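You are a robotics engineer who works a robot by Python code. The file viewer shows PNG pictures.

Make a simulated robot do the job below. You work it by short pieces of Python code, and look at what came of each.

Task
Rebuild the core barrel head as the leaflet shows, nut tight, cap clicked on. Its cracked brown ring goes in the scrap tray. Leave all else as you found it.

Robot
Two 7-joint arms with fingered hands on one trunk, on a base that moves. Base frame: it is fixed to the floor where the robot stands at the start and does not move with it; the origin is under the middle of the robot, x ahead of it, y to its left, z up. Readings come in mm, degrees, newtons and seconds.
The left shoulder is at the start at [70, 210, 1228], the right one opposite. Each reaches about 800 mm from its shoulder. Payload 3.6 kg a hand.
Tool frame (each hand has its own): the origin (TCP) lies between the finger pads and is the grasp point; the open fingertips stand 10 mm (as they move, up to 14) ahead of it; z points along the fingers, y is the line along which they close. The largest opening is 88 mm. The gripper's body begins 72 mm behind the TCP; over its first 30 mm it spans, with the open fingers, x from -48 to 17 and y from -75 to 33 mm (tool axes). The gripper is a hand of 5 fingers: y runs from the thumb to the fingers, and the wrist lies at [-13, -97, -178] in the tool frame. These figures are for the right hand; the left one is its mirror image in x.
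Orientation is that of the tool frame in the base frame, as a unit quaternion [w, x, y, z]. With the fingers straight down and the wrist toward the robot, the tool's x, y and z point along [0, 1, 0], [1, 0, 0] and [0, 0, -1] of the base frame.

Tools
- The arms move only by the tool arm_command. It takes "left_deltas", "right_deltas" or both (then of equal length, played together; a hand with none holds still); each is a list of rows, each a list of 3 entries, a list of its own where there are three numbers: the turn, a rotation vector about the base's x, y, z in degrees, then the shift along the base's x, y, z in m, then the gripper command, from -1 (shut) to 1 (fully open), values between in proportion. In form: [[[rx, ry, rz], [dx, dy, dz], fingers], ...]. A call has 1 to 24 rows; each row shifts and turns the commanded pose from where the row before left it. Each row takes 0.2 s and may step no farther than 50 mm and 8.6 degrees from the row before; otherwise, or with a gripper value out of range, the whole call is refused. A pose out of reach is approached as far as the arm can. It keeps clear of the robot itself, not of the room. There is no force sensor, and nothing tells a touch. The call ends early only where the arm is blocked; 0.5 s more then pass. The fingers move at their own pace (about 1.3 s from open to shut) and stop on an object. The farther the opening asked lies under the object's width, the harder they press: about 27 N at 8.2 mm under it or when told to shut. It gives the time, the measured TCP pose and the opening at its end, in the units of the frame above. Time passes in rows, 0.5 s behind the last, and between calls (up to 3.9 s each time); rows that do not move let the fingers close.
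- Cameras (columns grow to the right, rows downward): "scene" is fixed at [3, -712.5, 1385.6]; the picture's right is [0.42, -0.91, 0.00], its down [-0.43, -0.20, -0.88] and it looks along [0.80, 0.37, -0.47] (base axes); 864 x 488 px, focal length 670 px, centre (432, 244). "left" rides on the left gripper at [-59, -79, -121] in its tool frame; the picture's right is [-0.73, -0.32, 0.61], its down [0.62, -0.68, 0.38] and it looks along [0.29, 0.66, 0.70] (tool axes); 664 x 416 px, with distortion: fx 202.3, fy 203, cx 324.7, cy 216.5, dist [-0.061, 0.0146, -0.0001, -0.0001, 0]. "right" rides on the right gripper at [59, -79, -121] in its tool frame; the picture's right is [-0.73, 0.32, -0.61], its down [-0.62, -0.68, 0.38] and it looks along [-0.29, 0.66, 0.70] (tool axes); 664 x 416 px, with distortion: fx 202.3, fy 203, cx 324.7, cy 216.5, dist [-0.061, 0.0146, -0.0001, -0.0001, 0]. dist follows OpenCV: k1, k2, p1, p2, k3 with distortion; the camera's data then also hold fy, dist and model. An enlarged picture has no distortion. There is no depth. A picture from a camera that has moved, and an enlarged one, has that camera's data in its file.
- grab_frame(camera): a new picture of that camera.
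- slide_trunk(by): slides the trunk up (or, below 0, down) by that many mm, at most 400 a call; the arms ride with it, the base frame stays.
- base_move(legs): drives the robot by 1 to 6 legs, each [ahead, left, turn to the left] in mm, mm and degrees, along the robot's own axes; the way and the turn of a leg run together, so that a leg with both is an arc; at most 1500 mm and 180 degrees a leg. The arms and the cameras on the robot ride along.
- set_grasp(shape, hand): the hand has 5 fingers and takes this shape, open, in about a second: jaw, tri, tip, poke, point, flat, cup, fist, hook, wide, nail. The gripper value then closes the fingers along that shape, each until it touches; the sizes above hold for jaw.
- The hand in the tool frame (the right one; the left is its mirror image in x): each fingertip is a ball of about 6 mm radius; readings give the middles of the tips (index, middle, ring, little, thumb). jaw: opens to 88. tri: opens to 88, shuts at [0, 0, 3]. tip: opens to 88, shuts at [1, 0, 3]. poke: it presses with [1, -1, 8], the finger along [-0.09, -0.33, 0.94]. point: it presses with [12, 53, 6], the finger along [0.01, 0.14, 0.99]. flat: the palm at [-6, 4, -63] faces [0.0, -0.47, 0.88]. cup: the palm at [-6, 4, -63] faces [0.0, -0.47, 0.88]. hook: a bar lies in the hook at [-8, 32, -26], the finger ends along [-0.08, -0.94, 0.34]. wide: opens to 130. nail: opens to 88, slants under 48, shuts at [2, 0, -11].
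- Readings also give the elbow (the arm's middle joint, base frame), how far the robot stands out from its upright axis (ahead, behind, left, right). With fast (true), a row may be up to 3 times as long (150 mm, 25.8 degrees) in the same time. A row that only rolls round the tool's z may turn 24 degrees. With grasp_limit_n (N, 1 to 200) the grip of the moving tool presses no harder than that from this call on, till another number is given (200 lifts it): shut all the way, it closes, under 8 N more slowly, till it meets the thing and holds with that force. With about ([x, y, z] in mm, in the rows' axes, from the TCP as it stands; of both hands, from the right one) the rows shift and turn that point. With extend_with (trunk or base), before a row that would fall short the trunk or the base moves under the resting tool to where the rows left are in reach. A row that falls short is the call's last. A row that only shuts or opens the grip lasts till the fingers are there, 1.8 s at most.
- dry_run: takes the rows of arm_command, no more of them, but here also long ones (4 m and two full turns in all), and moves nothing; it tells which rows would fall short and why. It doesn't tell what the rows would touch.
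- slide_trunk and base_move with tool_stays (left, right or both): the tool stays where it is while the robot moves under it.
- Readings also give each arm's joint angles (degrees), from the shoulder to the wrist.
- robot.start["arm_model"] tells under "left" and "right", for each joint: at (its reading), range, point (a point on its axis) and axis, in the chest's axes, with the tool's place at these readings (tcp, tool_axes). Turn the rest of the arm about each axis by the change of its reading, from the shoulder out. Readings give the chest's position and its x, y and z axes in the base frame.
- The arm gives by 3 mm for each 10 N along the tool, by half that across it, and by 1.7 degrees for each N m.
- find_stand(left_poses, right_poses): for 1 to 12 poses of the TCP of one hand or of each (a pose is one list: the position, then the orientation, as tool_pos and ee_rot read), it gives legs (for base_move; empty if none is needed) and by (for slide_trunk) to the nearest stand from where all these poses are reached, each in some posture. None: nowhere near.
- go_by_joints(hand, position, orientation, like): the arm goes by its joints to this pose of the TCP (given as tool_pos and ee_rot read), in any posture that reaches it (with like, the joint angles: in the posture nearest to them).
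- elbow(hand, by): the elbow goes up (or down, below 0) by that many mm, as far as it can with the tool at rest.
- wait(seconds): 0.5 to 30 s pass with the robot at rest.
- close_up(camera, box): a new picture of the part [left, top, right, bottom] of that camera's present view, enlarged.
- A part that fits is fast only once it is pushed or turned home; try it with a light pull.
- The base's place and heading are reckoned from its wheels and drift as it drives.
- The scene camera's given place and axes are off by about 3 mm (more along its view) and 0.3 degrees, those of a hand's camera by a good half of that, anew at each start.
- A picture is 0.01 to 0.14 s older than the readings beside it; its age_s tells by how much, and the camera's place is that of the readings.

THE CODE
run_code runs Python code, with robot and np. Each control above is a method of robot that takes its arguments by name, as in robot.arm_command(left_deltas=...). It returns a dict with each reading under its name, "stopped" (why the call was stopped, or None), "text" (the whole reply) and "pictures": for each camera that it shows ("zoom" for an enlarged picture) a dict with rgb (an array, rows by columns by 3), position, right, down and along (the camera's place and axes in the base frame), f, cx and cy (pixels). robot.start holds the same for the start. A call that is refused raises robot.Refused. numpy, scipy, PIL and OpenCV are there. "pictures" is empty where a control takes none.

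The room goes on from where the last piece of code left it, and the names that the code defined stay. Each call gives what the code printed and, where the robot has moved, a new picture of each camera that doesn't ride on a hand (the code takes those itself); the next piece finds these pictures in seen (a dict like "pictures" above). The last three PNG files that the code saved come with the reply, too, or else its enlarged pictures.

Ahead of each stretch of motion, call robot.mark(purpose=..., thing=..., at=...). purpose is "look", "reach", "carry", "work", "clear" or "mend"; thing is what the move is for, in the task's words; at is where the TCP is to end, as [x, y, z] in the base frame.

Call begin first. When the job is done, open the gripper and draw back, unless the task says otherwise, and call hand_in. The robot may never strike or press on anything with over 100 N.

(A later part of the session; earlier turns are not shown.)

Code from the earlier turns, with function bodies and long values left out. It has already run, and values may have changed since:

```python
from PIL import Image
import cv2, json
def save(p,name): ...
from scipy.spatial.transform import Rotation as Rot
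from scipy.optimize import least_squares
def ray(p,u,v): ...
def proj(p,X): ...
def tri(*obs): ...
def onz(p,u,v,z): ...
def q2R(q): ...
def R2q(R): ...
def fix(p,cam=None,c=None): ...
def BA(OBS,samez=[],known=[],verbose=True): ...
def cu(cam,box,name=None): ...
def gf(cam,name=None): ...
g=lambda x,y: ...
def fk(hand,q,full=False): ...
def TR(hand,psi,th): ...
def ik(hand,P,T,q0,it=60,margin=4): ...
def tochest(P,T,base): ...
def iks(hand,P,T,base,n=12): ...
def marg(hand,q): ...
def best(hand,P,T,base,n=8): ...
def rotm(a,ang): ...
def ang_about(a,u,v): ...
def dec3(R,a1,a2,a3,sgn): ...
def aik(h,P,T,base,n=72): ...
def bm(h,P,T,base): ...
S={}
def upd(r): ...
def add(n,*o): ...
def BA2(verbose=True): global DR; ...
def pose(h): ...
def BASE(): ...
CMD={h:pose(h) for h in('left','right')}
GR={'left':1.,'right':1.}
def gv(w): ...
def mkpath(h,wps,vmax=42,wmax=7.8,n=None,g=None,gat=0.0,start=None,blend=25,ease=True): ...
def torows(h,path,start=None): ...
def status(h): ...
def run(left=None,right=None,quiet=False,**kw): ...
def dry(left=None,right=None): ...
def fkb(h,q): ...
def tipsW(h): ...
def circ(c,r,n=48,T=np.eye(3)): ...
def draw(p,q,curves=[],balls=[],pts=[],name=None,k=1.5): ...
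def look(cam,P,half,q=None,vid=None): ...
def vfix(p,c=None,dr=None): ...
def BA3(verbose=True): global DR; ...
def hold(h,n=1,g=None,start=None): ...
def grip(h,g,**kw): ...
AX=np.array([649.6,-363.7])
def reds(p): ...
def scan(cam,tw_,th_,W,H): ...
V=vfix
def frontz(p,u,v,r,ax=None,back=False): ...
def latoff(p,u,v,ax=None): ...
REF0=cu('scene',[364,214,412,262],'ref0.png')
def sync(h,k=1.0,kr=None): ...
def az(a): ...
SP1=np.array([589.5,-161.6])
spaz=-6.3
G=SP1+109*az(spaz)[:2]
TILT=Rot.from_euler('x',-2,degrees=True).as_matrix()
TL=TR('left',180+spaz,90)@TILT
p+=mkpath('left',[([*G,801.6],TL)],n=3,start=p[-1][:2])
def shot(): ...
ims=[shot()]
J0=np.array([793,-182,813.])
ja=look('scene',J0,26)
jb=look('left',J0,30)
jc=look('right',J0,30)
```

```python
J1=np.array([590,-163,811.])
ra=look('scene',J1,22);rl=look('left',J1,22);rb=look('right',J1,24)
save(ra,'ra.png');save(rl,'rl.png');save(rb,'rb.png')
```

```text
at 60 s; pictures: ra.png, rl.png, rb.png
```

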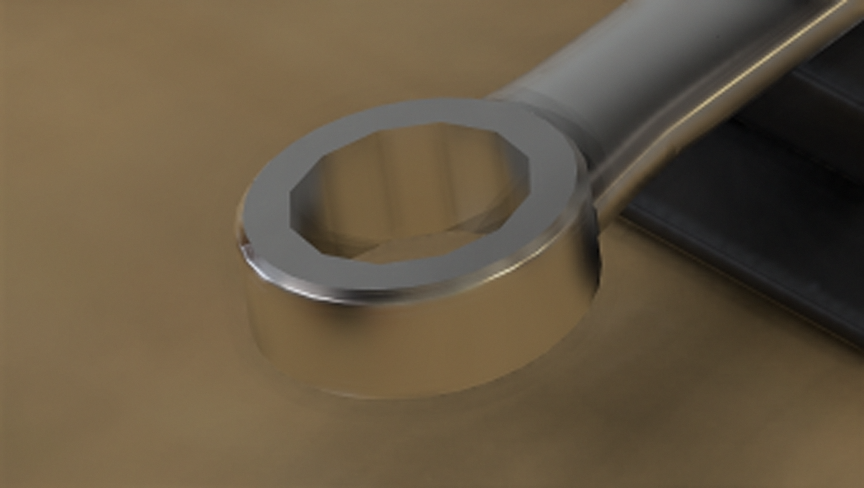

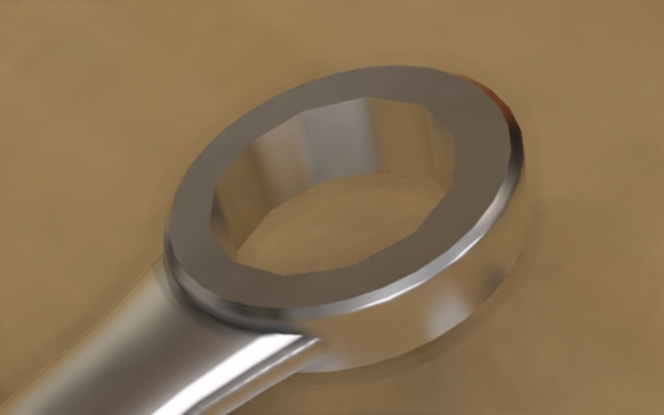

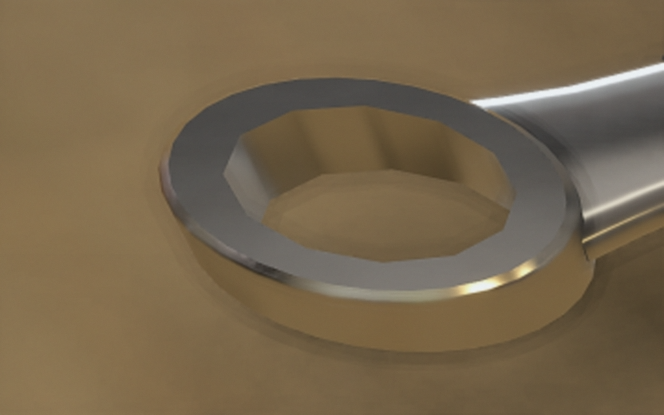

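```python
JP=dict(tipL=[(ja,459,170),(jb,285,297),(jc,405,170)],tipR=[(ja,578,239),(jb,299,152),(jc,473,279)],inL=[(ja,307,241),(jb,374,266),(jc,262,171)],inR=[(ja,417,309),(jb,381,120),(jc,329,281)],apex=[(ja,329,293),(jb,397,184),(jc,263,230)])
JW={k:tri(*[(V(p),u,v) for p,u,v in o]) for k,o in JP.items()};[print(k,v) for k,v in JW.items()]
print('bot tipL',tri((V(ja),466,227),(V(jc),402,205)))
RV={id(ra):(ra,[(290,194),(291,226),(327,255),(383,265),(446,255),(499,229),(530,192),(528,157),(497,132),(441,122),(380,131),(324,157)]),
id(rl):(rl,[(365,97),(427,106),(455,140),(453,187),(416,233),(351,267),(287,275),(234,261),(210,227),(216,181),(251,143),(305,112)]),
id(rb):(rb,[(360,105),(431,118),(488,149),(515,189),(506,229),(466,254),(386,262),(311,248),(251,216),(223,176),(241,137),(290,111)])}
def ringres(x):
    R=Rot.from_euler('ZYX',x[3:6],degrees=True).as_matrix();M=circ(x[:3],11.0,12,R)[:12];r=[]
    for i,(p,uv) in enumerate(RV.values()):
        pr=proj(V(p),M);d=np.array(uv)[:,None]-pr[None];k=np.linalg.norm(d,axis=2).argmin(1);e=d[np.arange(12),k]
        m=e.mean(0);r+=list((e-m).ravel()/2)+list(m/4)
    return np.array(r)
s=least_squares(ringres,[590,-163,816,-6,0,0]);print(s.x,s.cost)
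```

```text
tipL (array([ 806.88, -177.2 ,  812.68]), [0.64, 1.34, 0.75])
tipR (array([ 800.3 , -196.25,  812.61]), [0.69, 1.43, 0.77])
inL (array([ 787.35, -170.35,  812.75]), [0.51, 1.32, 0.82])
inR (array([ 780.65, -188.69,  812.94]), [0.5, 1.18, 0.74])
apex (array([ 779.84, -178.09,  812.55]), [0.46, 0.95, 0.51])
bot tipL (array([ 807.72, -177.45,  805.83]), [0.34, 0.34])
[ 589.87 -162.77  817.11   -4.31   -0.29   -0.77] 50.9135348157374
at 60 s; pictures: none, as the robot has not moved
```

```python
def Rz(a): return Rot.from_euler('z',a,degrees=True).as_matrix()
P,T=pose('left')
Rsp=Rot.from_euler('ZYX',[-5.3,0.6,-0.3],degrees=True).as_matrix()
Cj=np.array([789.5,-181.6,809.]);Rj=Rsp@Rz(-15)
Cj_t=T.T@(Cj-P);Rj_t=T.T@Rj;print(Cj_t)
def jaw(slot,back=0,z=1002.8,ax=None):
    T=Rz(slot)@Rj_t.T;C=np.r_[AX if ax is None else ax,z]-back*az(slot);return C-T@Cj_t,T
sync('left',0.7,0.7)
P1,T1=jaw(-71,65);P2,T2=jaw(-71,33)
pl=mkpath('left',[(CMD['left'][0]+[-5,0,60],None),(P1+[10,15,-20],T1),(P2,T2)],vmax=30,wmax=6)
pr=mkpath('right',[([655,-525,1088],TR('right',75,90))],vmax=25,g=gv(40))
dry(left=pl,right=pr)
robot.mark(purpose='carry',thing='spanner to the nut',at=P2.tolist())
run(left=pl,right=pr);print(S['left_fingertips'])
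def views(P,half,curves=[],pts=[],cams=('scene','left','right'),balls=[]):
    out={}
    for c in cams:
        try:
            p=look(c,P,half);out[c]=p;draw(p,V(p),curves=curves,pts=pts,balls=balls,name='v_'+c+'.png',k=1.0 if c=='scene' else 1.25)
        except Exception as e: print(c,'no view',e)
    return out
def jawcurve():
    P,T=pose('left');C=P+T@Cj_t;R=T@Rj_t
    return C+np.array([[15,9.8,3.75],[-5.6,9.8,3.75],[-11,0,3.75],[-5.6,-9.8,3.75],[15,-9.8,3.75]])@R.T
def hexcurve(a0,z,ax=None): return circ([*(AX if ax is None else ax),z],10.97,6,Rz(a0))
vw=views(np.r_[AX,1003]-14*az(-71),36,curves=[jawcurve(),hexcurve(-11,1007)])
```

```text
[92.29 -2.05  4.31]
14 rows: every row is in reach
left fingertips at the last pose, as now bent (base frame): [[573.0, -258.0, 1003.0], [582.0, -270.0, 1003.0], [602.0, -271.0, 1061.0], [609.0, -278.0, 1065.0], [599.0, -249.0, 1004.0]]
right fingertips at the last pose, as now bent (base frame): [[687.0, -526.0, 1085.0], [683.0, -541.0, 1085.0], [644.0, -544.0, 1135.0], [640.0, -553.0, 1140.0], [624.0, -517.0, 1085.0]]
left pos [ 587.6 -257.8 1004.7] err [ 0.18 -2.01 -1.33] rerr [ 0.02 -0.07 -0.02] open 15.0 q [99.8, 58.9, -110.7, 119.6, 124.5, -56.8, -68.7] t 63.1 chest z 1229.0
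right pos [ 656.  -525.2 1087.1] err [ 1.  -0.2 -0.9] rerr [ 0.07 -0.09  0.05] open 40.1 q [116.3, 26.8, -118.0, 98.2, 78.7, -48.7, 60.2] t 63.1 chest z 1229.0
[[-8.0, 11.7, 3.4], [8.3, 12.6, 3.1], [21.1, -2.9, -55.3], [30.7, -5.2, -60.5], [0.5, -15.2, 1.6]]
at 63 s; pictures: scene, v_scene.png, v_left.png, v_right.png
```

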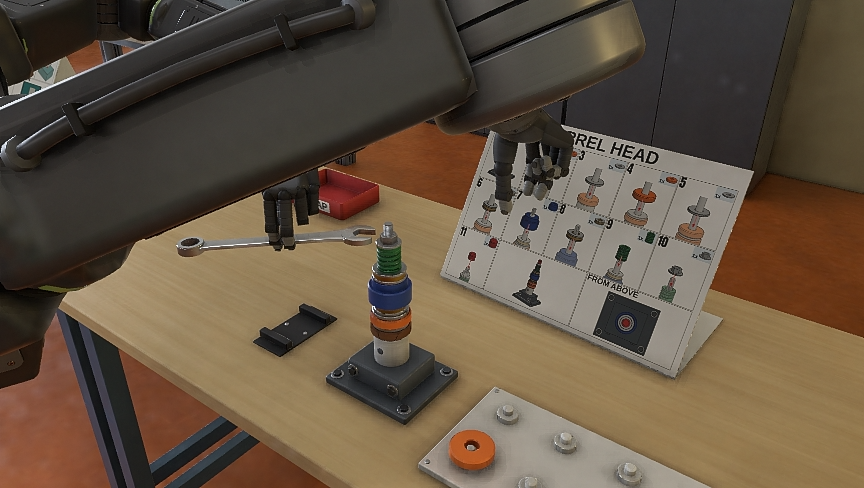

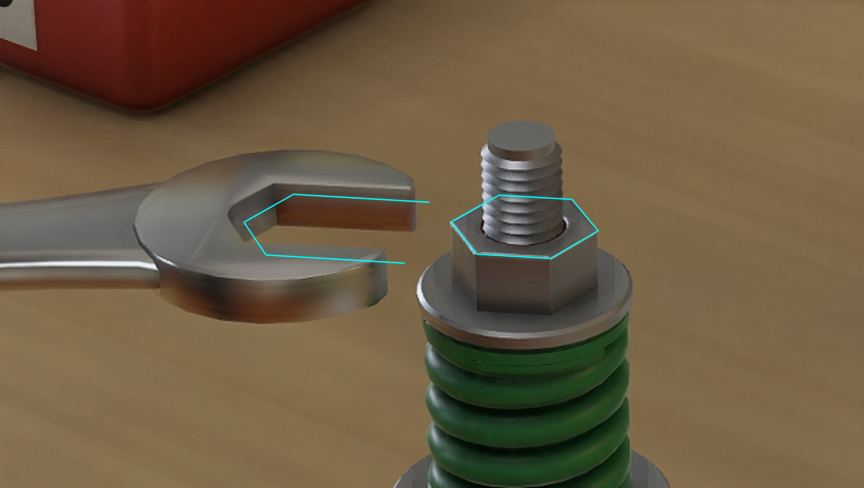

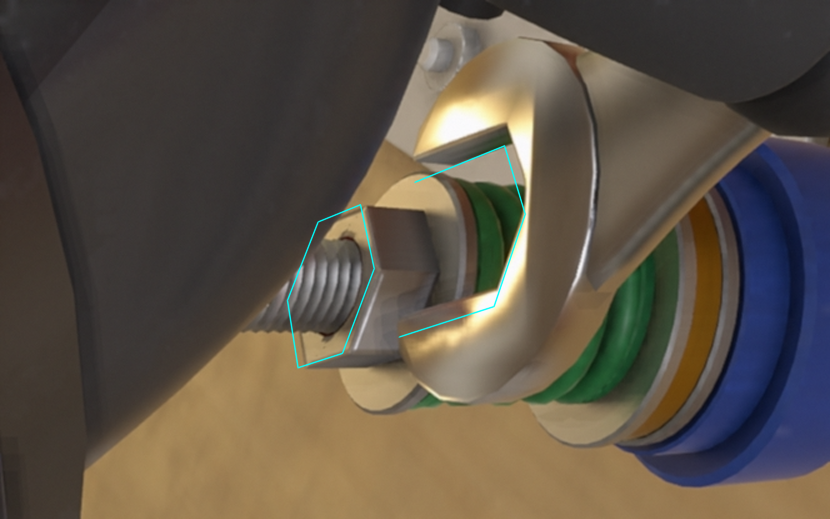

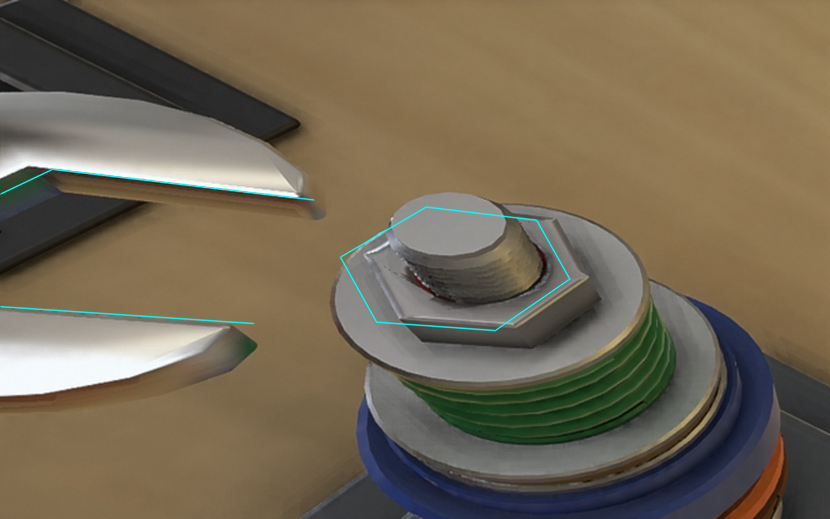

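```python
JM=dict(tipL=[15,9.9,3.75],inL=[-5.6,9.9,3.75],apex=[-11.2,0,3.75],inR=[-5.6,-9.9,3.75],tipR=[15,-9.9,3.75])
def anchor(p,pairs):
    """turn the camera slightly so that known world points fall on their pixels"""
    q=V(p);m=np.mean([np.array(uv)-proj(q,X)[0] for X,uv in pairs],0);q=dict(q);q['cx']=q['cx']+m[0];q['cy']=q['cy']+m[1];return q
def hv(a,z=1007): return np.r_[AX,z]+10.97*az(a)
def fitjaw(obs,x0):
    def res(x):
        R=Rot.from_euler('ZYX',x[3:],degrees=True).as_matrix();r=[]
        for q,d in obs:
            for k,uv in d.items():
                X=x[:3]+R@JM[k];r+=list((proj(q,X)[0]-uv)*np.linalg.norm(X-q['position'])/q['f'])
        return np.array(r)
    s=least_squares(res,x0);print('jaw',s.x,'rms',np.sqrt(np.mean(s.fun**2)));return s.x
k=1.25;A=lambda u,v:np.array([u,v])/k
qs=anchor(vw['scene'],[(hv(109),(451,222)),(hv(169),(476,255)),(hv(229),(551,259)),(hv(-71),(598,230))])
ql=anchor(vw['left'],[(hv(109),A(380,268)),(hv(169),A(367,206)),(hv(49),A(347,353)),(hv(-11),A(303,367))])
qr=anchor(vw['right'],[(hv(109),A(362,253)),(hv(169),A(395,320)),(hv(229),A(510,326)),(hv(-71),A(584,279)),(hv(-11),A(553,218))])
obs=[(qs,dict(tipL=(413,187),inL=(276,183),apex=(229,214),inR=(250,248),tipR=(381,251))),(ql,dict(tipL=A(399,320),inL=A(497,291),apex=A(527,198),inR=A(507,124),tipR=A(415,158))),(qr,dict(tipL=A(300,195),inL=A(31,167),tipR=A(232,325)))]
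x=fitjaw(obs,[*(AX-33*az(-71)[:2]),1003,-71,0,0])
d=x[:3]-np.r_[AX,0];print('along',d@az(-71),'lateral',d@az(19))
```

```text
jaw [ 636.93 -333.48 1003.68  -71.74   -1.59   -0.03] rms 0.4233190925744143
along -32.69634972374144 lateral -2.1405448047088154
at 63 s; pictures: none, as the robot has not moved
```

```python
def setjaw(x):
    global Cj_t,Rj_t
    P,T=pose('left');R=Rot.from_euler('ZYX',[x[3],x[4]*0.6,x[5]*0.6],degrees=True).as_matrix()
    Cj_t=T.T@(x[:3]-P);Rj_t=T.T@R
setjaw(x);sync('left',0.8,0.8)
robot.mark(purpose='work',thing='spanner onto the nut',at=jaw(-71,0)[0].tolist())
p=mkpath('left',[jaw(-71,24)],n=2)
p+=mkpath('left',[jaw(-71,0.3)],vmax=5,start=p[-1][:2],ease=False)
run(left=p);print(S['left_fingertips'])
vw=views(np.r_[AX,1003],30,curves=[jawcurve(),hexcurve(-11,1007)])
```

```text
left pos [ 598.9 -286.6 1006.3] err [-0.31  1.8   1.04] rerr [-0.06  0.3   0.02] open 14.9 q [98.2, 52.9, -108.9, 113.0, 126.4, -57.4, -68.0] t 64.9 chest z 1229.0
[[-8.0, 11.7, 3.4], [8.3, 12.6, 3.1], [21.1, -2.9, -55.3], [30.7, -5.2, -60.5], [0.5, -15.2, 1.6]]
at 65 s; pictures: scene, v_scene.png, v_left.png, v_right.png
```

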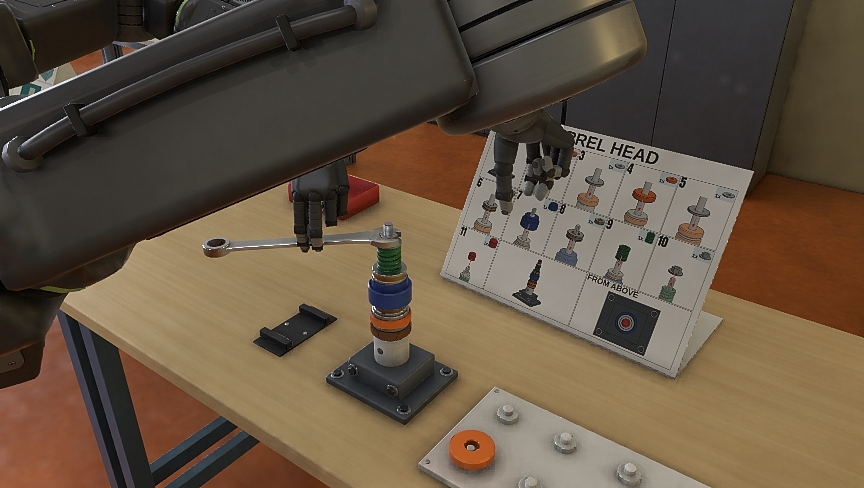

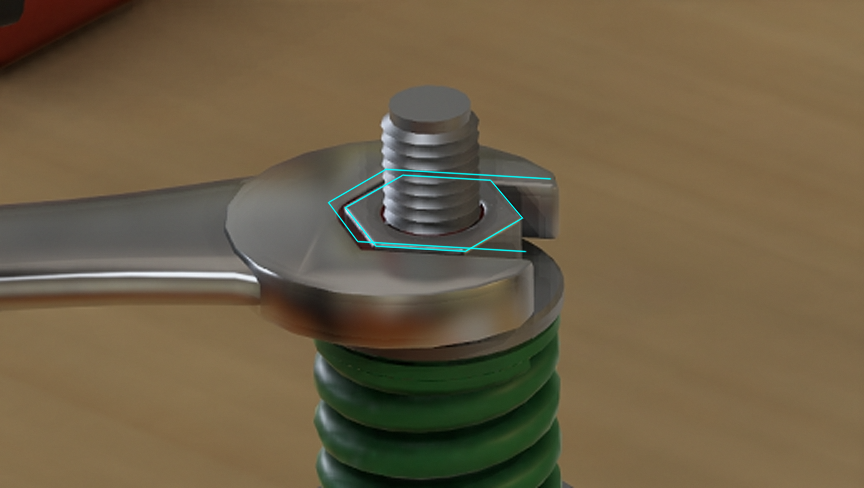

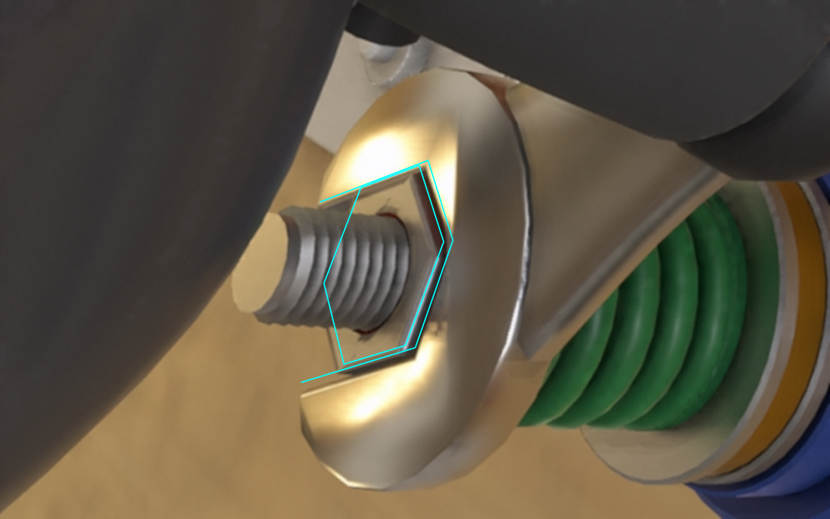

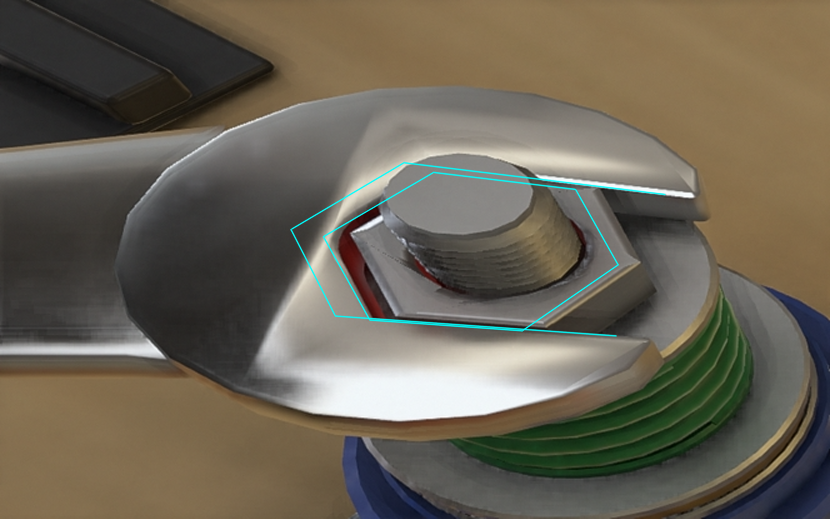

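```python
def arc(h,deg,step,dz=0,start=None,g=None,ax=None):
    P0,T0=start or CMD[h];n=max(1,int(np.ceil(abs(deg)/step-1e-9)));c=np.r_[AX if ax is None else ax,0]
    return [(c+Rz(deg*i/n)@(P0-c)+[0,0,dz*i/n],Rz(deg*i/n)@T0,GR[h] if g is None else g) for i in range(1,n+1)]
def slotaz():
    R=pose('left')[1]@Rj_t;return np.degrees(np.arctan2(R[1,0],R[0,0]))
p=arc('left',12,2);robot.mark(purpose='work',thing='nut (loosen with the spanner)',at=p[-1][0].tolist())
run(left=p);print(S['left_fingertips'],slotaz())
vw=views(np.r_[AX,1003],30,curves=[jawcurve(),hexcurve(-11,1007)])
```

```text
left pos [ 585.6 -297.9 1005.5] err [0.94 2.62 0.24] rerr [ 0.04  0.12 -0.03] open 14.9 q [102.8, 53.1, -113.5, 119.0, 120.8, -46.7, -52.0] t 66.6 chest z 1225.5
[[-8.0, 11.7, 3.4], [8.3, 12.6, 3.1], [21.1, -2.9, -55.3], [30.7, -5.2, -60.5], [0.5, -15.2, 1.6]] -59.02882461928602
at 67 s; pictures: scene, v_scene.png, v_left.png, v_right.png
```

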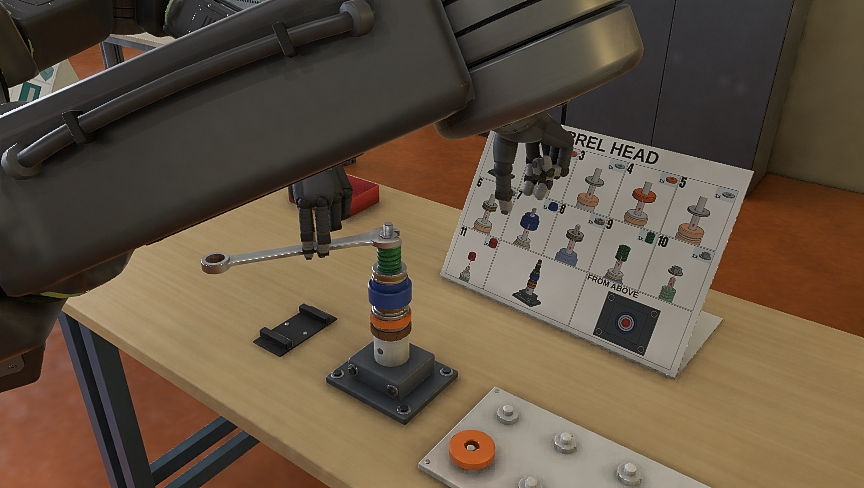

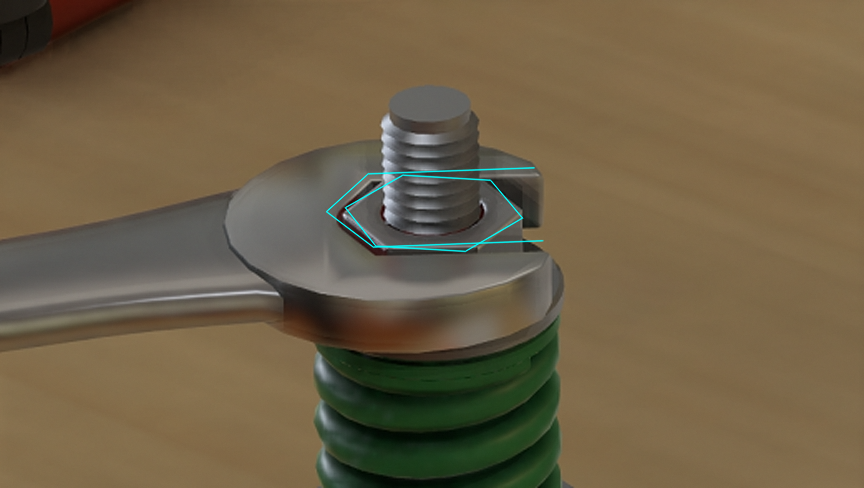

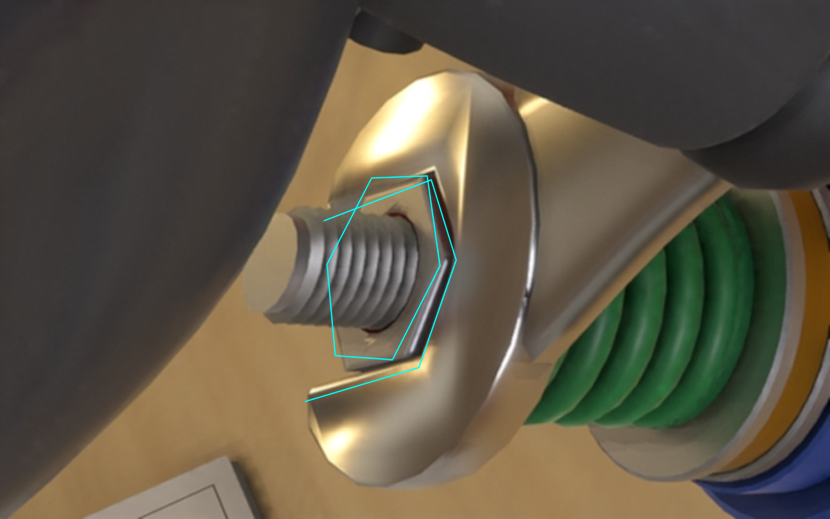

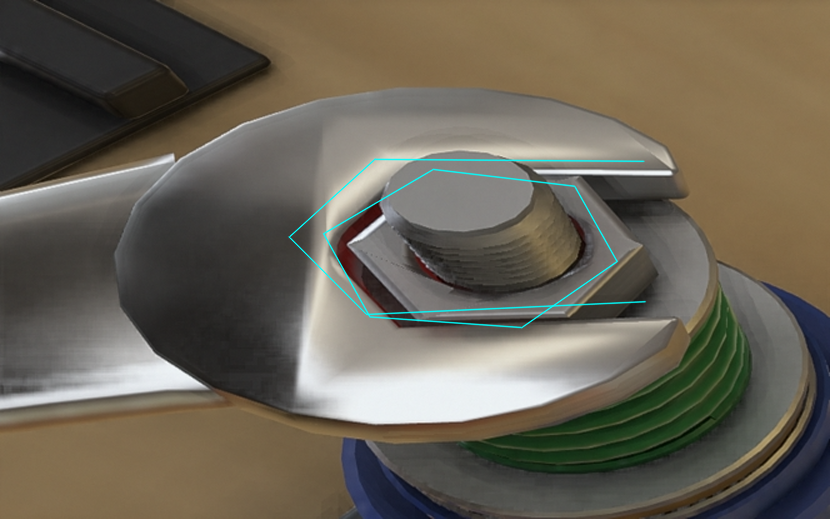

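```python
p=arc('left',62,5,dz=0.3);dry(left=p);robot.mark(purpose='work',thing='nut (loosen with the spanner)',at=p[-1][0].tolist())
run(left=p);print(S['left_fingertips'],slotaz())
vw=views(np.r_[AX,1003],30,curves=[jawcurve(),hexcurve(slotaz(),1007.3)])
```

```text
13 rows: every row is in reach
left fingertips at the last pose, as now bent (base frame): [[559.0, -404.0, 1003.0], [575.0, -400.0, 1003.0], [582.0, -380.0, 1061.0], [591.0, -375.0, 1066.0], [559.0, -376.0, 1004.0]]
left pos [ 561.9 -390.2 1006. ] err [-1.43  1.18  0.44] rerr [-0.09  0.23  0.24] open 14.2 q [102.6, 35.3, -112.6, 129.1, 50.0, -53.2, 72.2] t 69.6 chest z 1228.5
[[-8.0, 11.7, 3.4], [6.1, 11.5, 3.0], [21.1, -2.9, -55.3], [30.7, -5.2, -60.5], [-1.2, -15.5, 2.2]] 3.2419182498069574
at 70 s; pictures: scene, v_scene.png, v_left.png, v_right.png
```

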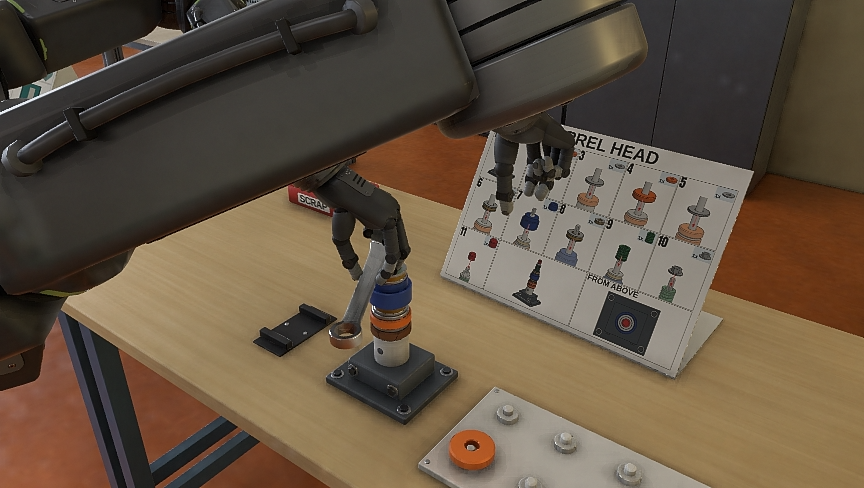

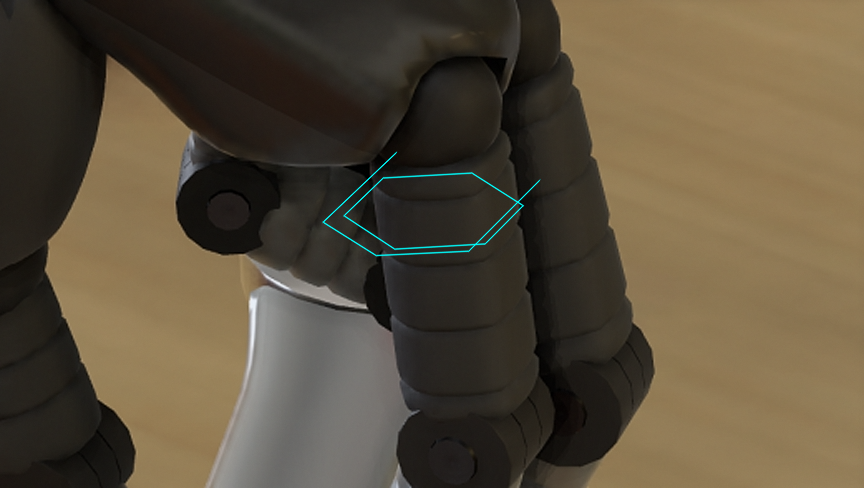

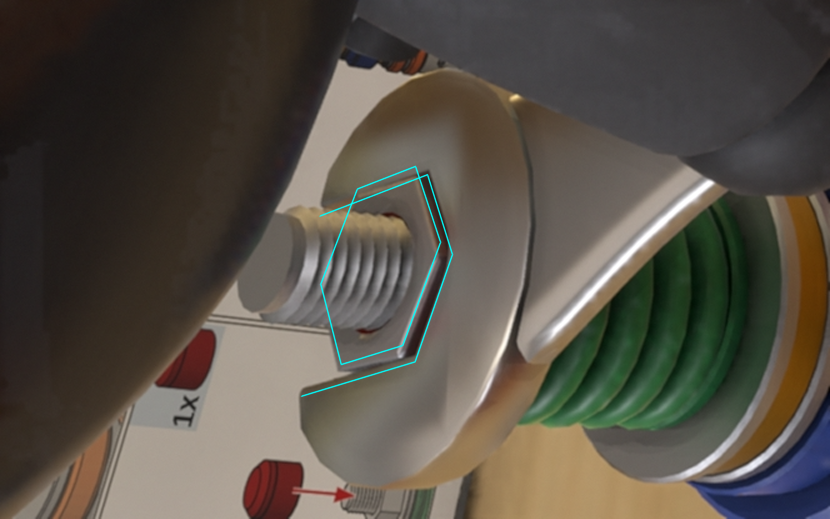

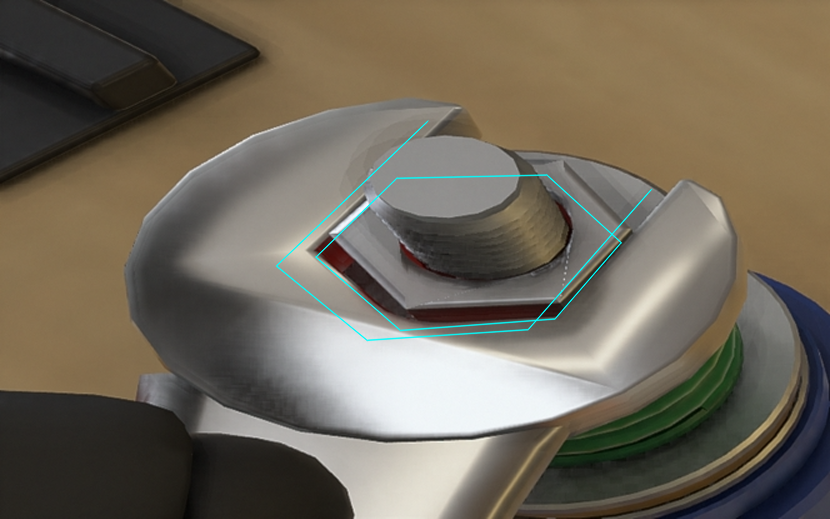

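```python
P0,T0=CMD['left'];sa=slotaz()
HOV=(np.array([690,-185,935.]),TR('left',169,90)@TILT)
robot.mark(purpose='clear',thing='spanner off the nut',at=HOV[0].tolist())
p=mkpath('left',[(P0-32*az(sa),None)],vmax=10,ease=False)
p+=mkpath('left',[(P0-34*az(sa)+[15,100,0],TR('left',186,90)@TILT),HOV],vmax=32,start=p[-1][:2])
dry(left=p);run(left=p);print(S['left_fingertips'],S['left_opening'])
r1=cu('scene',[364,214,412,262])
Image.fromarray(np.hstack([REF0['rgb'][:,180:684],r1['rgb'][:,180:684]])).save('w.png')
L4=gf('left','l4.png')
```

```text
15 rows: every row is in reach
left fingertips at the last pose, as now bent (base frame): [[680.0, -195.0, 933.0], [693.0, -198.0, 933.0], [711.0, -184.0, 991.0], [722.0, -183.0, 995.0], [692.0, -170.0, 933.0]]
left pos [ 691.1 -184.3  937.7] err [1.1 0.7 2.7] rerr [-0.06  0.16 -0.14] open 13.8 q [97.5, 78.3, -120.3, 116.2, 110.2, -36.8, -46.5] t 73.4 chest z 1225.2
[[-6.2, 13.1, 3.2], [8.3, 11.6, 3.2], [21.1, -2.9, -55.3], [30.7, -5.2, -60.5], [-2.5, -13.7, 2.5]] 13.8
at 73 s; pictures: scene, w.png, l4.png
```

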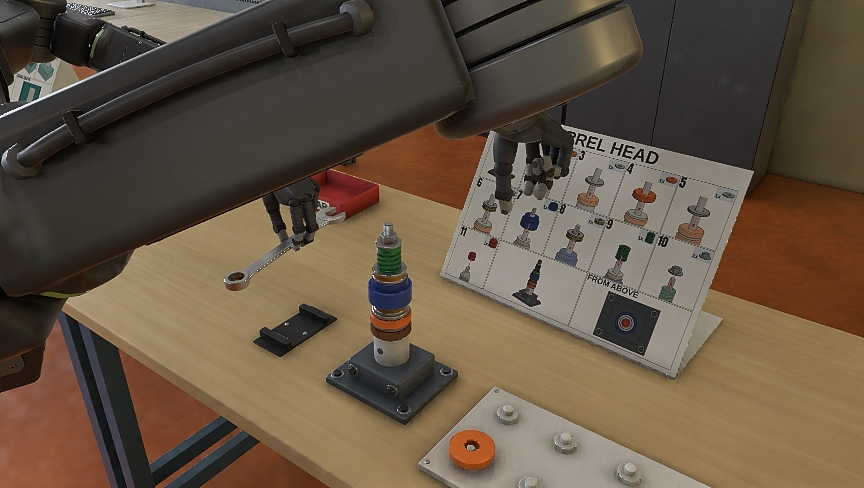

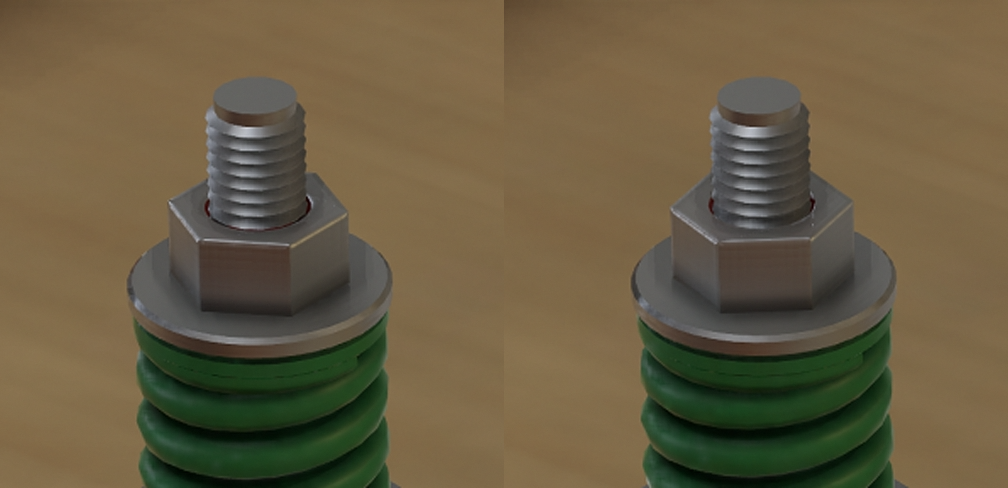

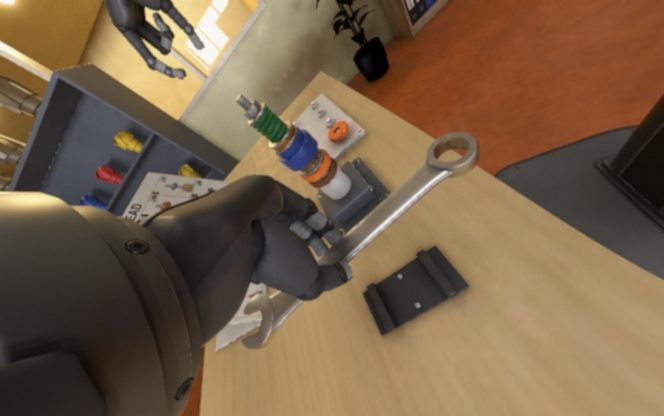

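```python
q=V(r1);hvv=[onz(q,u+180-504,v,1007.3) for u,v in [(671,208),(719,243),(809,239),(853,204),(809,170)]]
print([(np.round(np.hypot(*(h[:2]-AX)),1),np.round(np.degrees(np.arctan2(*(h[:2]-AX)[::-1])),1)) for h in hvv])
sync('right',0.5,0.5)
def rowsto(h,poses):
    return torows(h,[(np.array(P,float),T,GR[h]) for P,T in poses])
for a,b in [(61,211),(1,181),(31,211)]:
    poses=[([*AX,1040],TR('right',a,90))]+[([*AX,1008],TR('right',x,90)) for x in np.arange(a,b+1,15)]
    print(a,b,robot.dry_run(right_deltas=rowsto('right',poses))['text'].split('\n')[0])
```

```text
[(np.float64(10.9), np.float64(121.1)), (np.float64(11.0), np.float64(-179.2)), (np.float64(10.7), np.float64(-120.2)), (np.float64(10.9), np.float64(-63.2)), (np.float64(10.5), np.float64(-3.9))]
61 211 right hand would fall short: row 12 (row 12: joint 5, 6 at its end (1 is at the shoulder); short by 1.0 mm and 4.0 degrees; the last pose is in reach with the trunk moved by 50.0 mm; with extend_with the robot looks for a place from which the rows are in reach)
1 181 right hand would fall short: row 1, 2 (row 1: the arm would meet the robot's body; short by 5.0 mm and 2.0 degrees; another posture of the arm reaches the last pose; with extend_with the robot looks for a place from which the rows are in reach)
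31 211 right hand would fall short: row 14 (row 14: joint 5, 6 at its end (1 is at the shoulder); short by 1.0 mm and 4.0 degrees; the last pose is in reach with the trunk moved by 50.0 mm; with extend_with the robot looks for a place from which the rows are in reach)
at 73 s; pictures: scene
```

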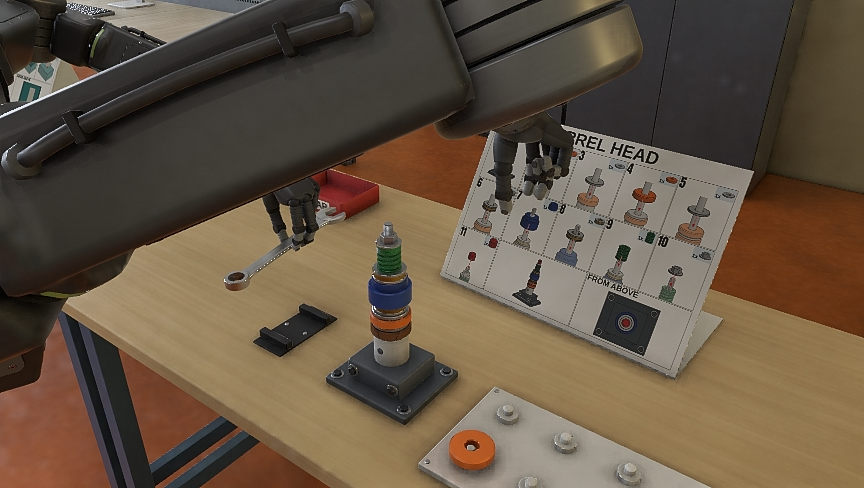

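```python
robot.mark(purpose='reach',thing='nut',at=[*AX,1008])
T=TR('right',60,90)
p=mkpath('right',[([*(AX+[0,-15]),1060],T),([*AX,1035],T)],vmax=35,g=gv(32));GR['right']=gv(32)
p+=mkpath('right',[([*AX,1009],T)],vmax=12,start=p[-1][:2])
run(right=p);print(S['right_fingertips']);tw=tipsW('right');print(tw[[0,1,4]])
vw=views(np.r_[AX,1005],32,curves=[hexcurve(0,1007.3)],balls=tw[[0,1,4]])
```

```text
right pos [ 650.1 -364.4 1009.7] err [ 0.5 -0.7  0.7] rerr [-0.07  0.36  0.16] open 33.0 q [111.9, 1.2, -118.5, 102.6, 66.4, -64.3, 107.0] t 76.1 chest z 1226.8
[[7.3, 21.6, 3.3], [-8.1, 22.5, 2.5], [-20.9, -6.2, -46.5], [-32.3, -6.9, -52.3], [0.5, -23.4, 2.1]]
[[ 672.45 -368.82 1006.27]
 [ 665.57 -382.63 1007.13]
 [ 630.04 -352.32 1007.71]]
at 76 s; pictures: scene, v_scene.png, v_left.png, v_right.png
```

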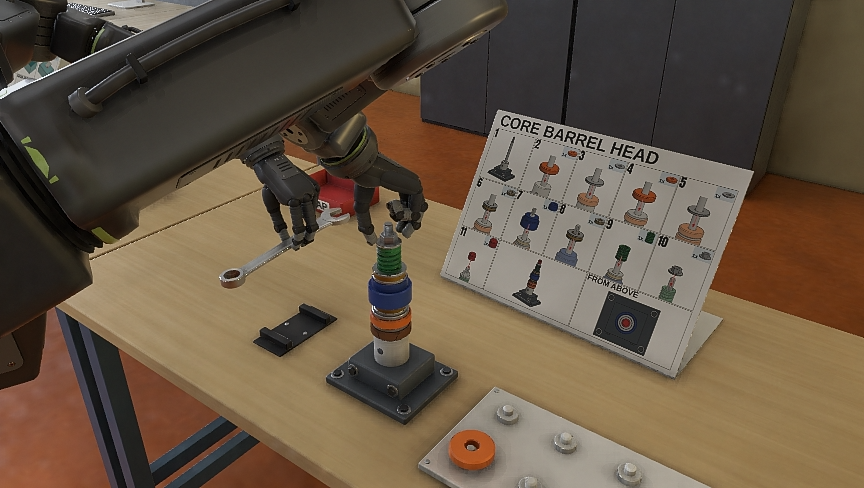

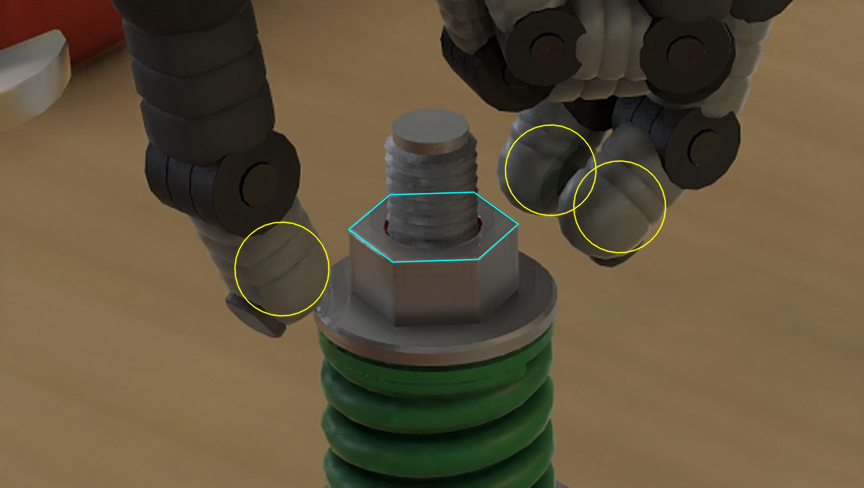

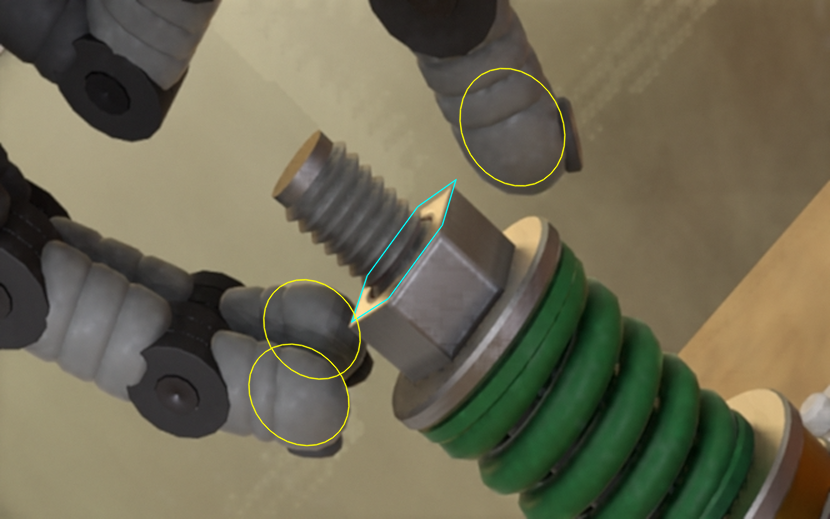

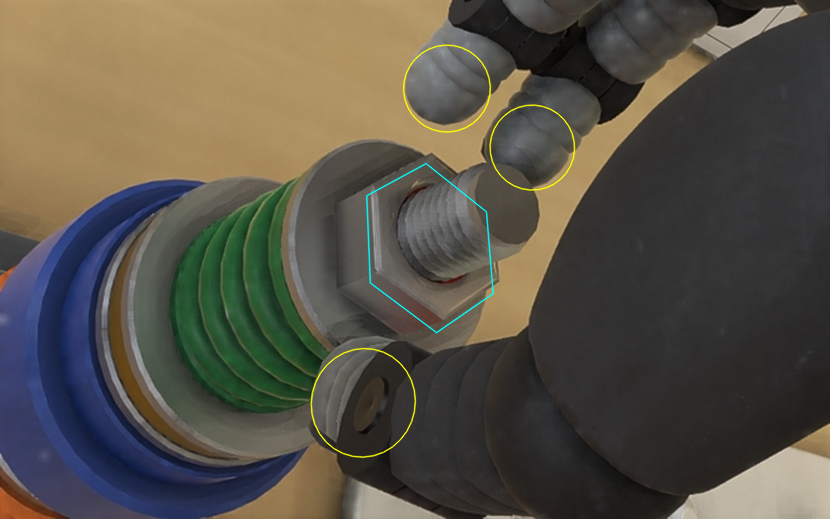

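```python
def roll(h,deg,step=15,g=None,start=None):
    P0,T0=start or CMD[h];n=int(np.ceil(abs(deg)/step-1e-9))
    return [(P0.copy(),T0@Rz(-deg*i/n),GR[h] if g is None else g) for i in range(1,n+1)]
def psi_of(h):
    y=pose(h)[1][:,1];return (np.degrees(np.arctan2(y[1],y[0]))+(90 if h=='right' else -90))%360
sync('right',0.5,0.7)
robot.mark(purpose='work',thing='nut (unscrew by hand)',at=[*AX,1007.5])
run(right=mkpath('right',[([*AX,1007.3],TR('right',60,90))],g=gv(25)))
grip('right',-1,grasp_limit_n=10)
run(right=roll('right',135,15));print(S['right_fingertips'],psi_of('right'))
tw=tipsW('right')
vw=views(np.r_[AX,1005],32,curves=[hexcurve(135,1008)],balls=tw[[0,1,4]])
```

```text
right pos [ 649.3 -363.7 1007.7] err [-0.3 -0.   0.4] rerr [ 0.27 -0.24  0.16] open 24.3 q [111.7, 1.3, -118.7, 103.0, 65.6, -64.2, 107.9] t 76.8 chest z 1226.8
right pos [ 649.2 -364.  1007.3] err [-0.4 -0.3 -0. ] rerr [ 0.21 -0.14  0.16] open 19.3 q [111.6, 1.3, -118.7, 103.0, 65.5, -64.2, 107.9] t 78.2 chest z 1226.8
[[8.3, 14.8, 1.6], [-6.9, 14.6, 2.6], [-20.7, -6.4, -50.8], [-30.0, -7.1, -56.5], [0.1, -12.8, 1.8]]
right pos [ 648.8 -364.9 1008.3] err [-0.8 -1.2  1. ] rerr [ 0.21  0.14 -0.18] open 15.6 q [88.5, 3.0, -96.5, 59.6, 129.5, -80.1, -87.5] t 80.6 chest z 1229.3
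[[7.2, 12.4, 3.5], [-8.1, 12.7, 2.8], [-21.3, -4.6, -54.1], [-31.0, -5.0, -58.9], [3.1, -11.9, 1.8]] 194.81819059487782
at 81 s; pictures: scene, v_scene.png, v_left.png, v_right.png
```

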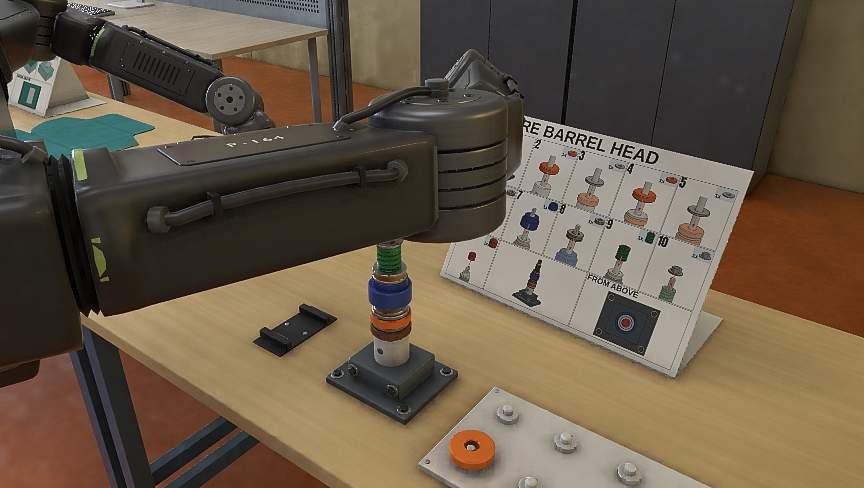

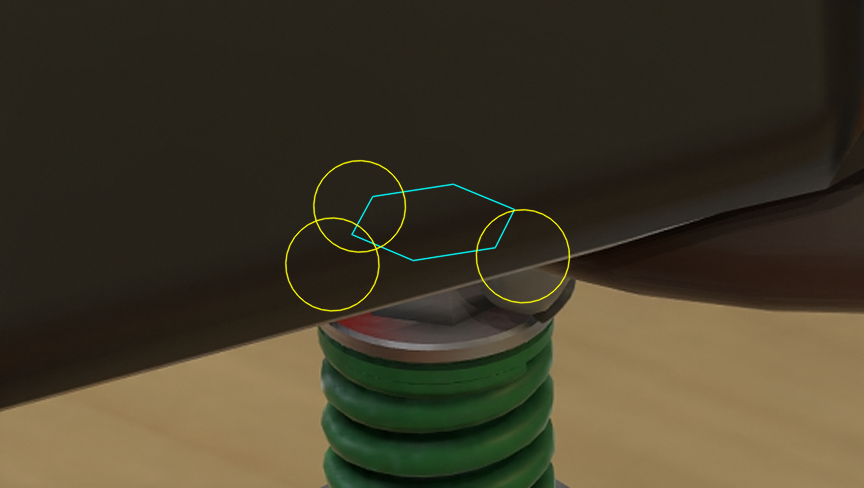

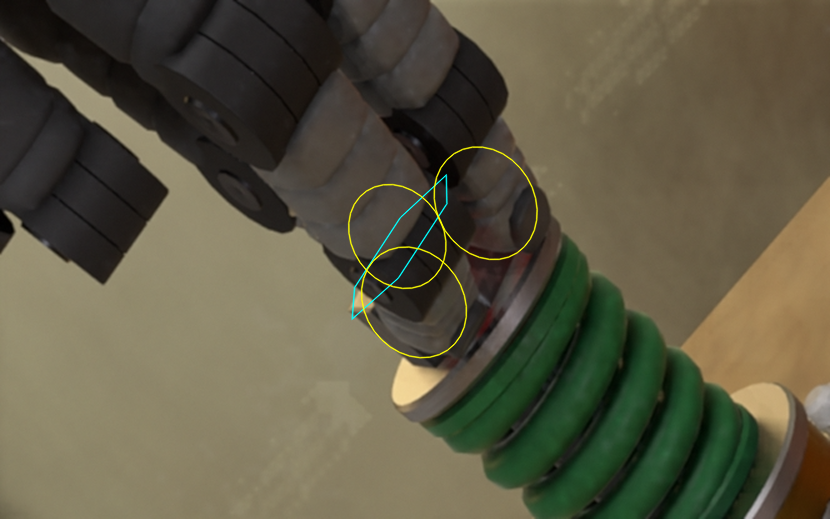

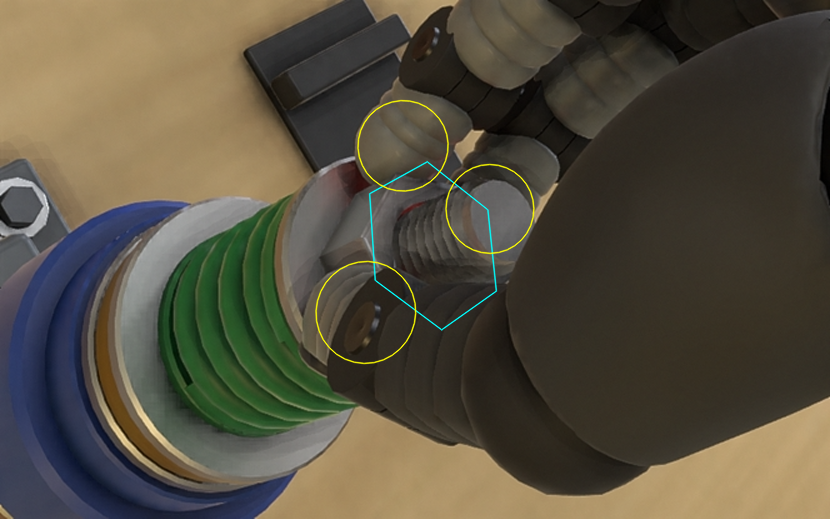

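```python
p=hold('right',2,gv(32));GR['right']=gv(32)
run(right=p+roll('right',-135,22.5));print(S['right_fingertips'],psi_of('right'))
r2=cu('scene',[364,214,412,262])
Image.fromarray(np.hstack([REF0['rgb'][:,280:600],r1['rgb'][:,280:600],r2['rgb'][:,280:600]])).resize((1440,732),Image.BICUBIC).save('w.png')
vw=views(np.r_[AX,1005],26,cams=('left','right'))
```

```text
right pos [ 650.  -363.6 1008.7] err [0.4 0.1 1.4] rerr [ 0.17 -0.3  -0.25] open 33.0 q [109.8, 2.1, -116.9, 102.8, 64.4, -66.2, 107.2] t 84.5 chest z 1227.8
[[6.6, 21.1, 2.8], [-7.8, 21.8, 2.6], [-20.6, -5.4, -46.5], [-30.7, -7.5, -51.1], [-0.7, -23.3, 2.2]] 59.74519652982667
at 84 s; pictures: scene, w.png, v_left.png, v_right.png
```

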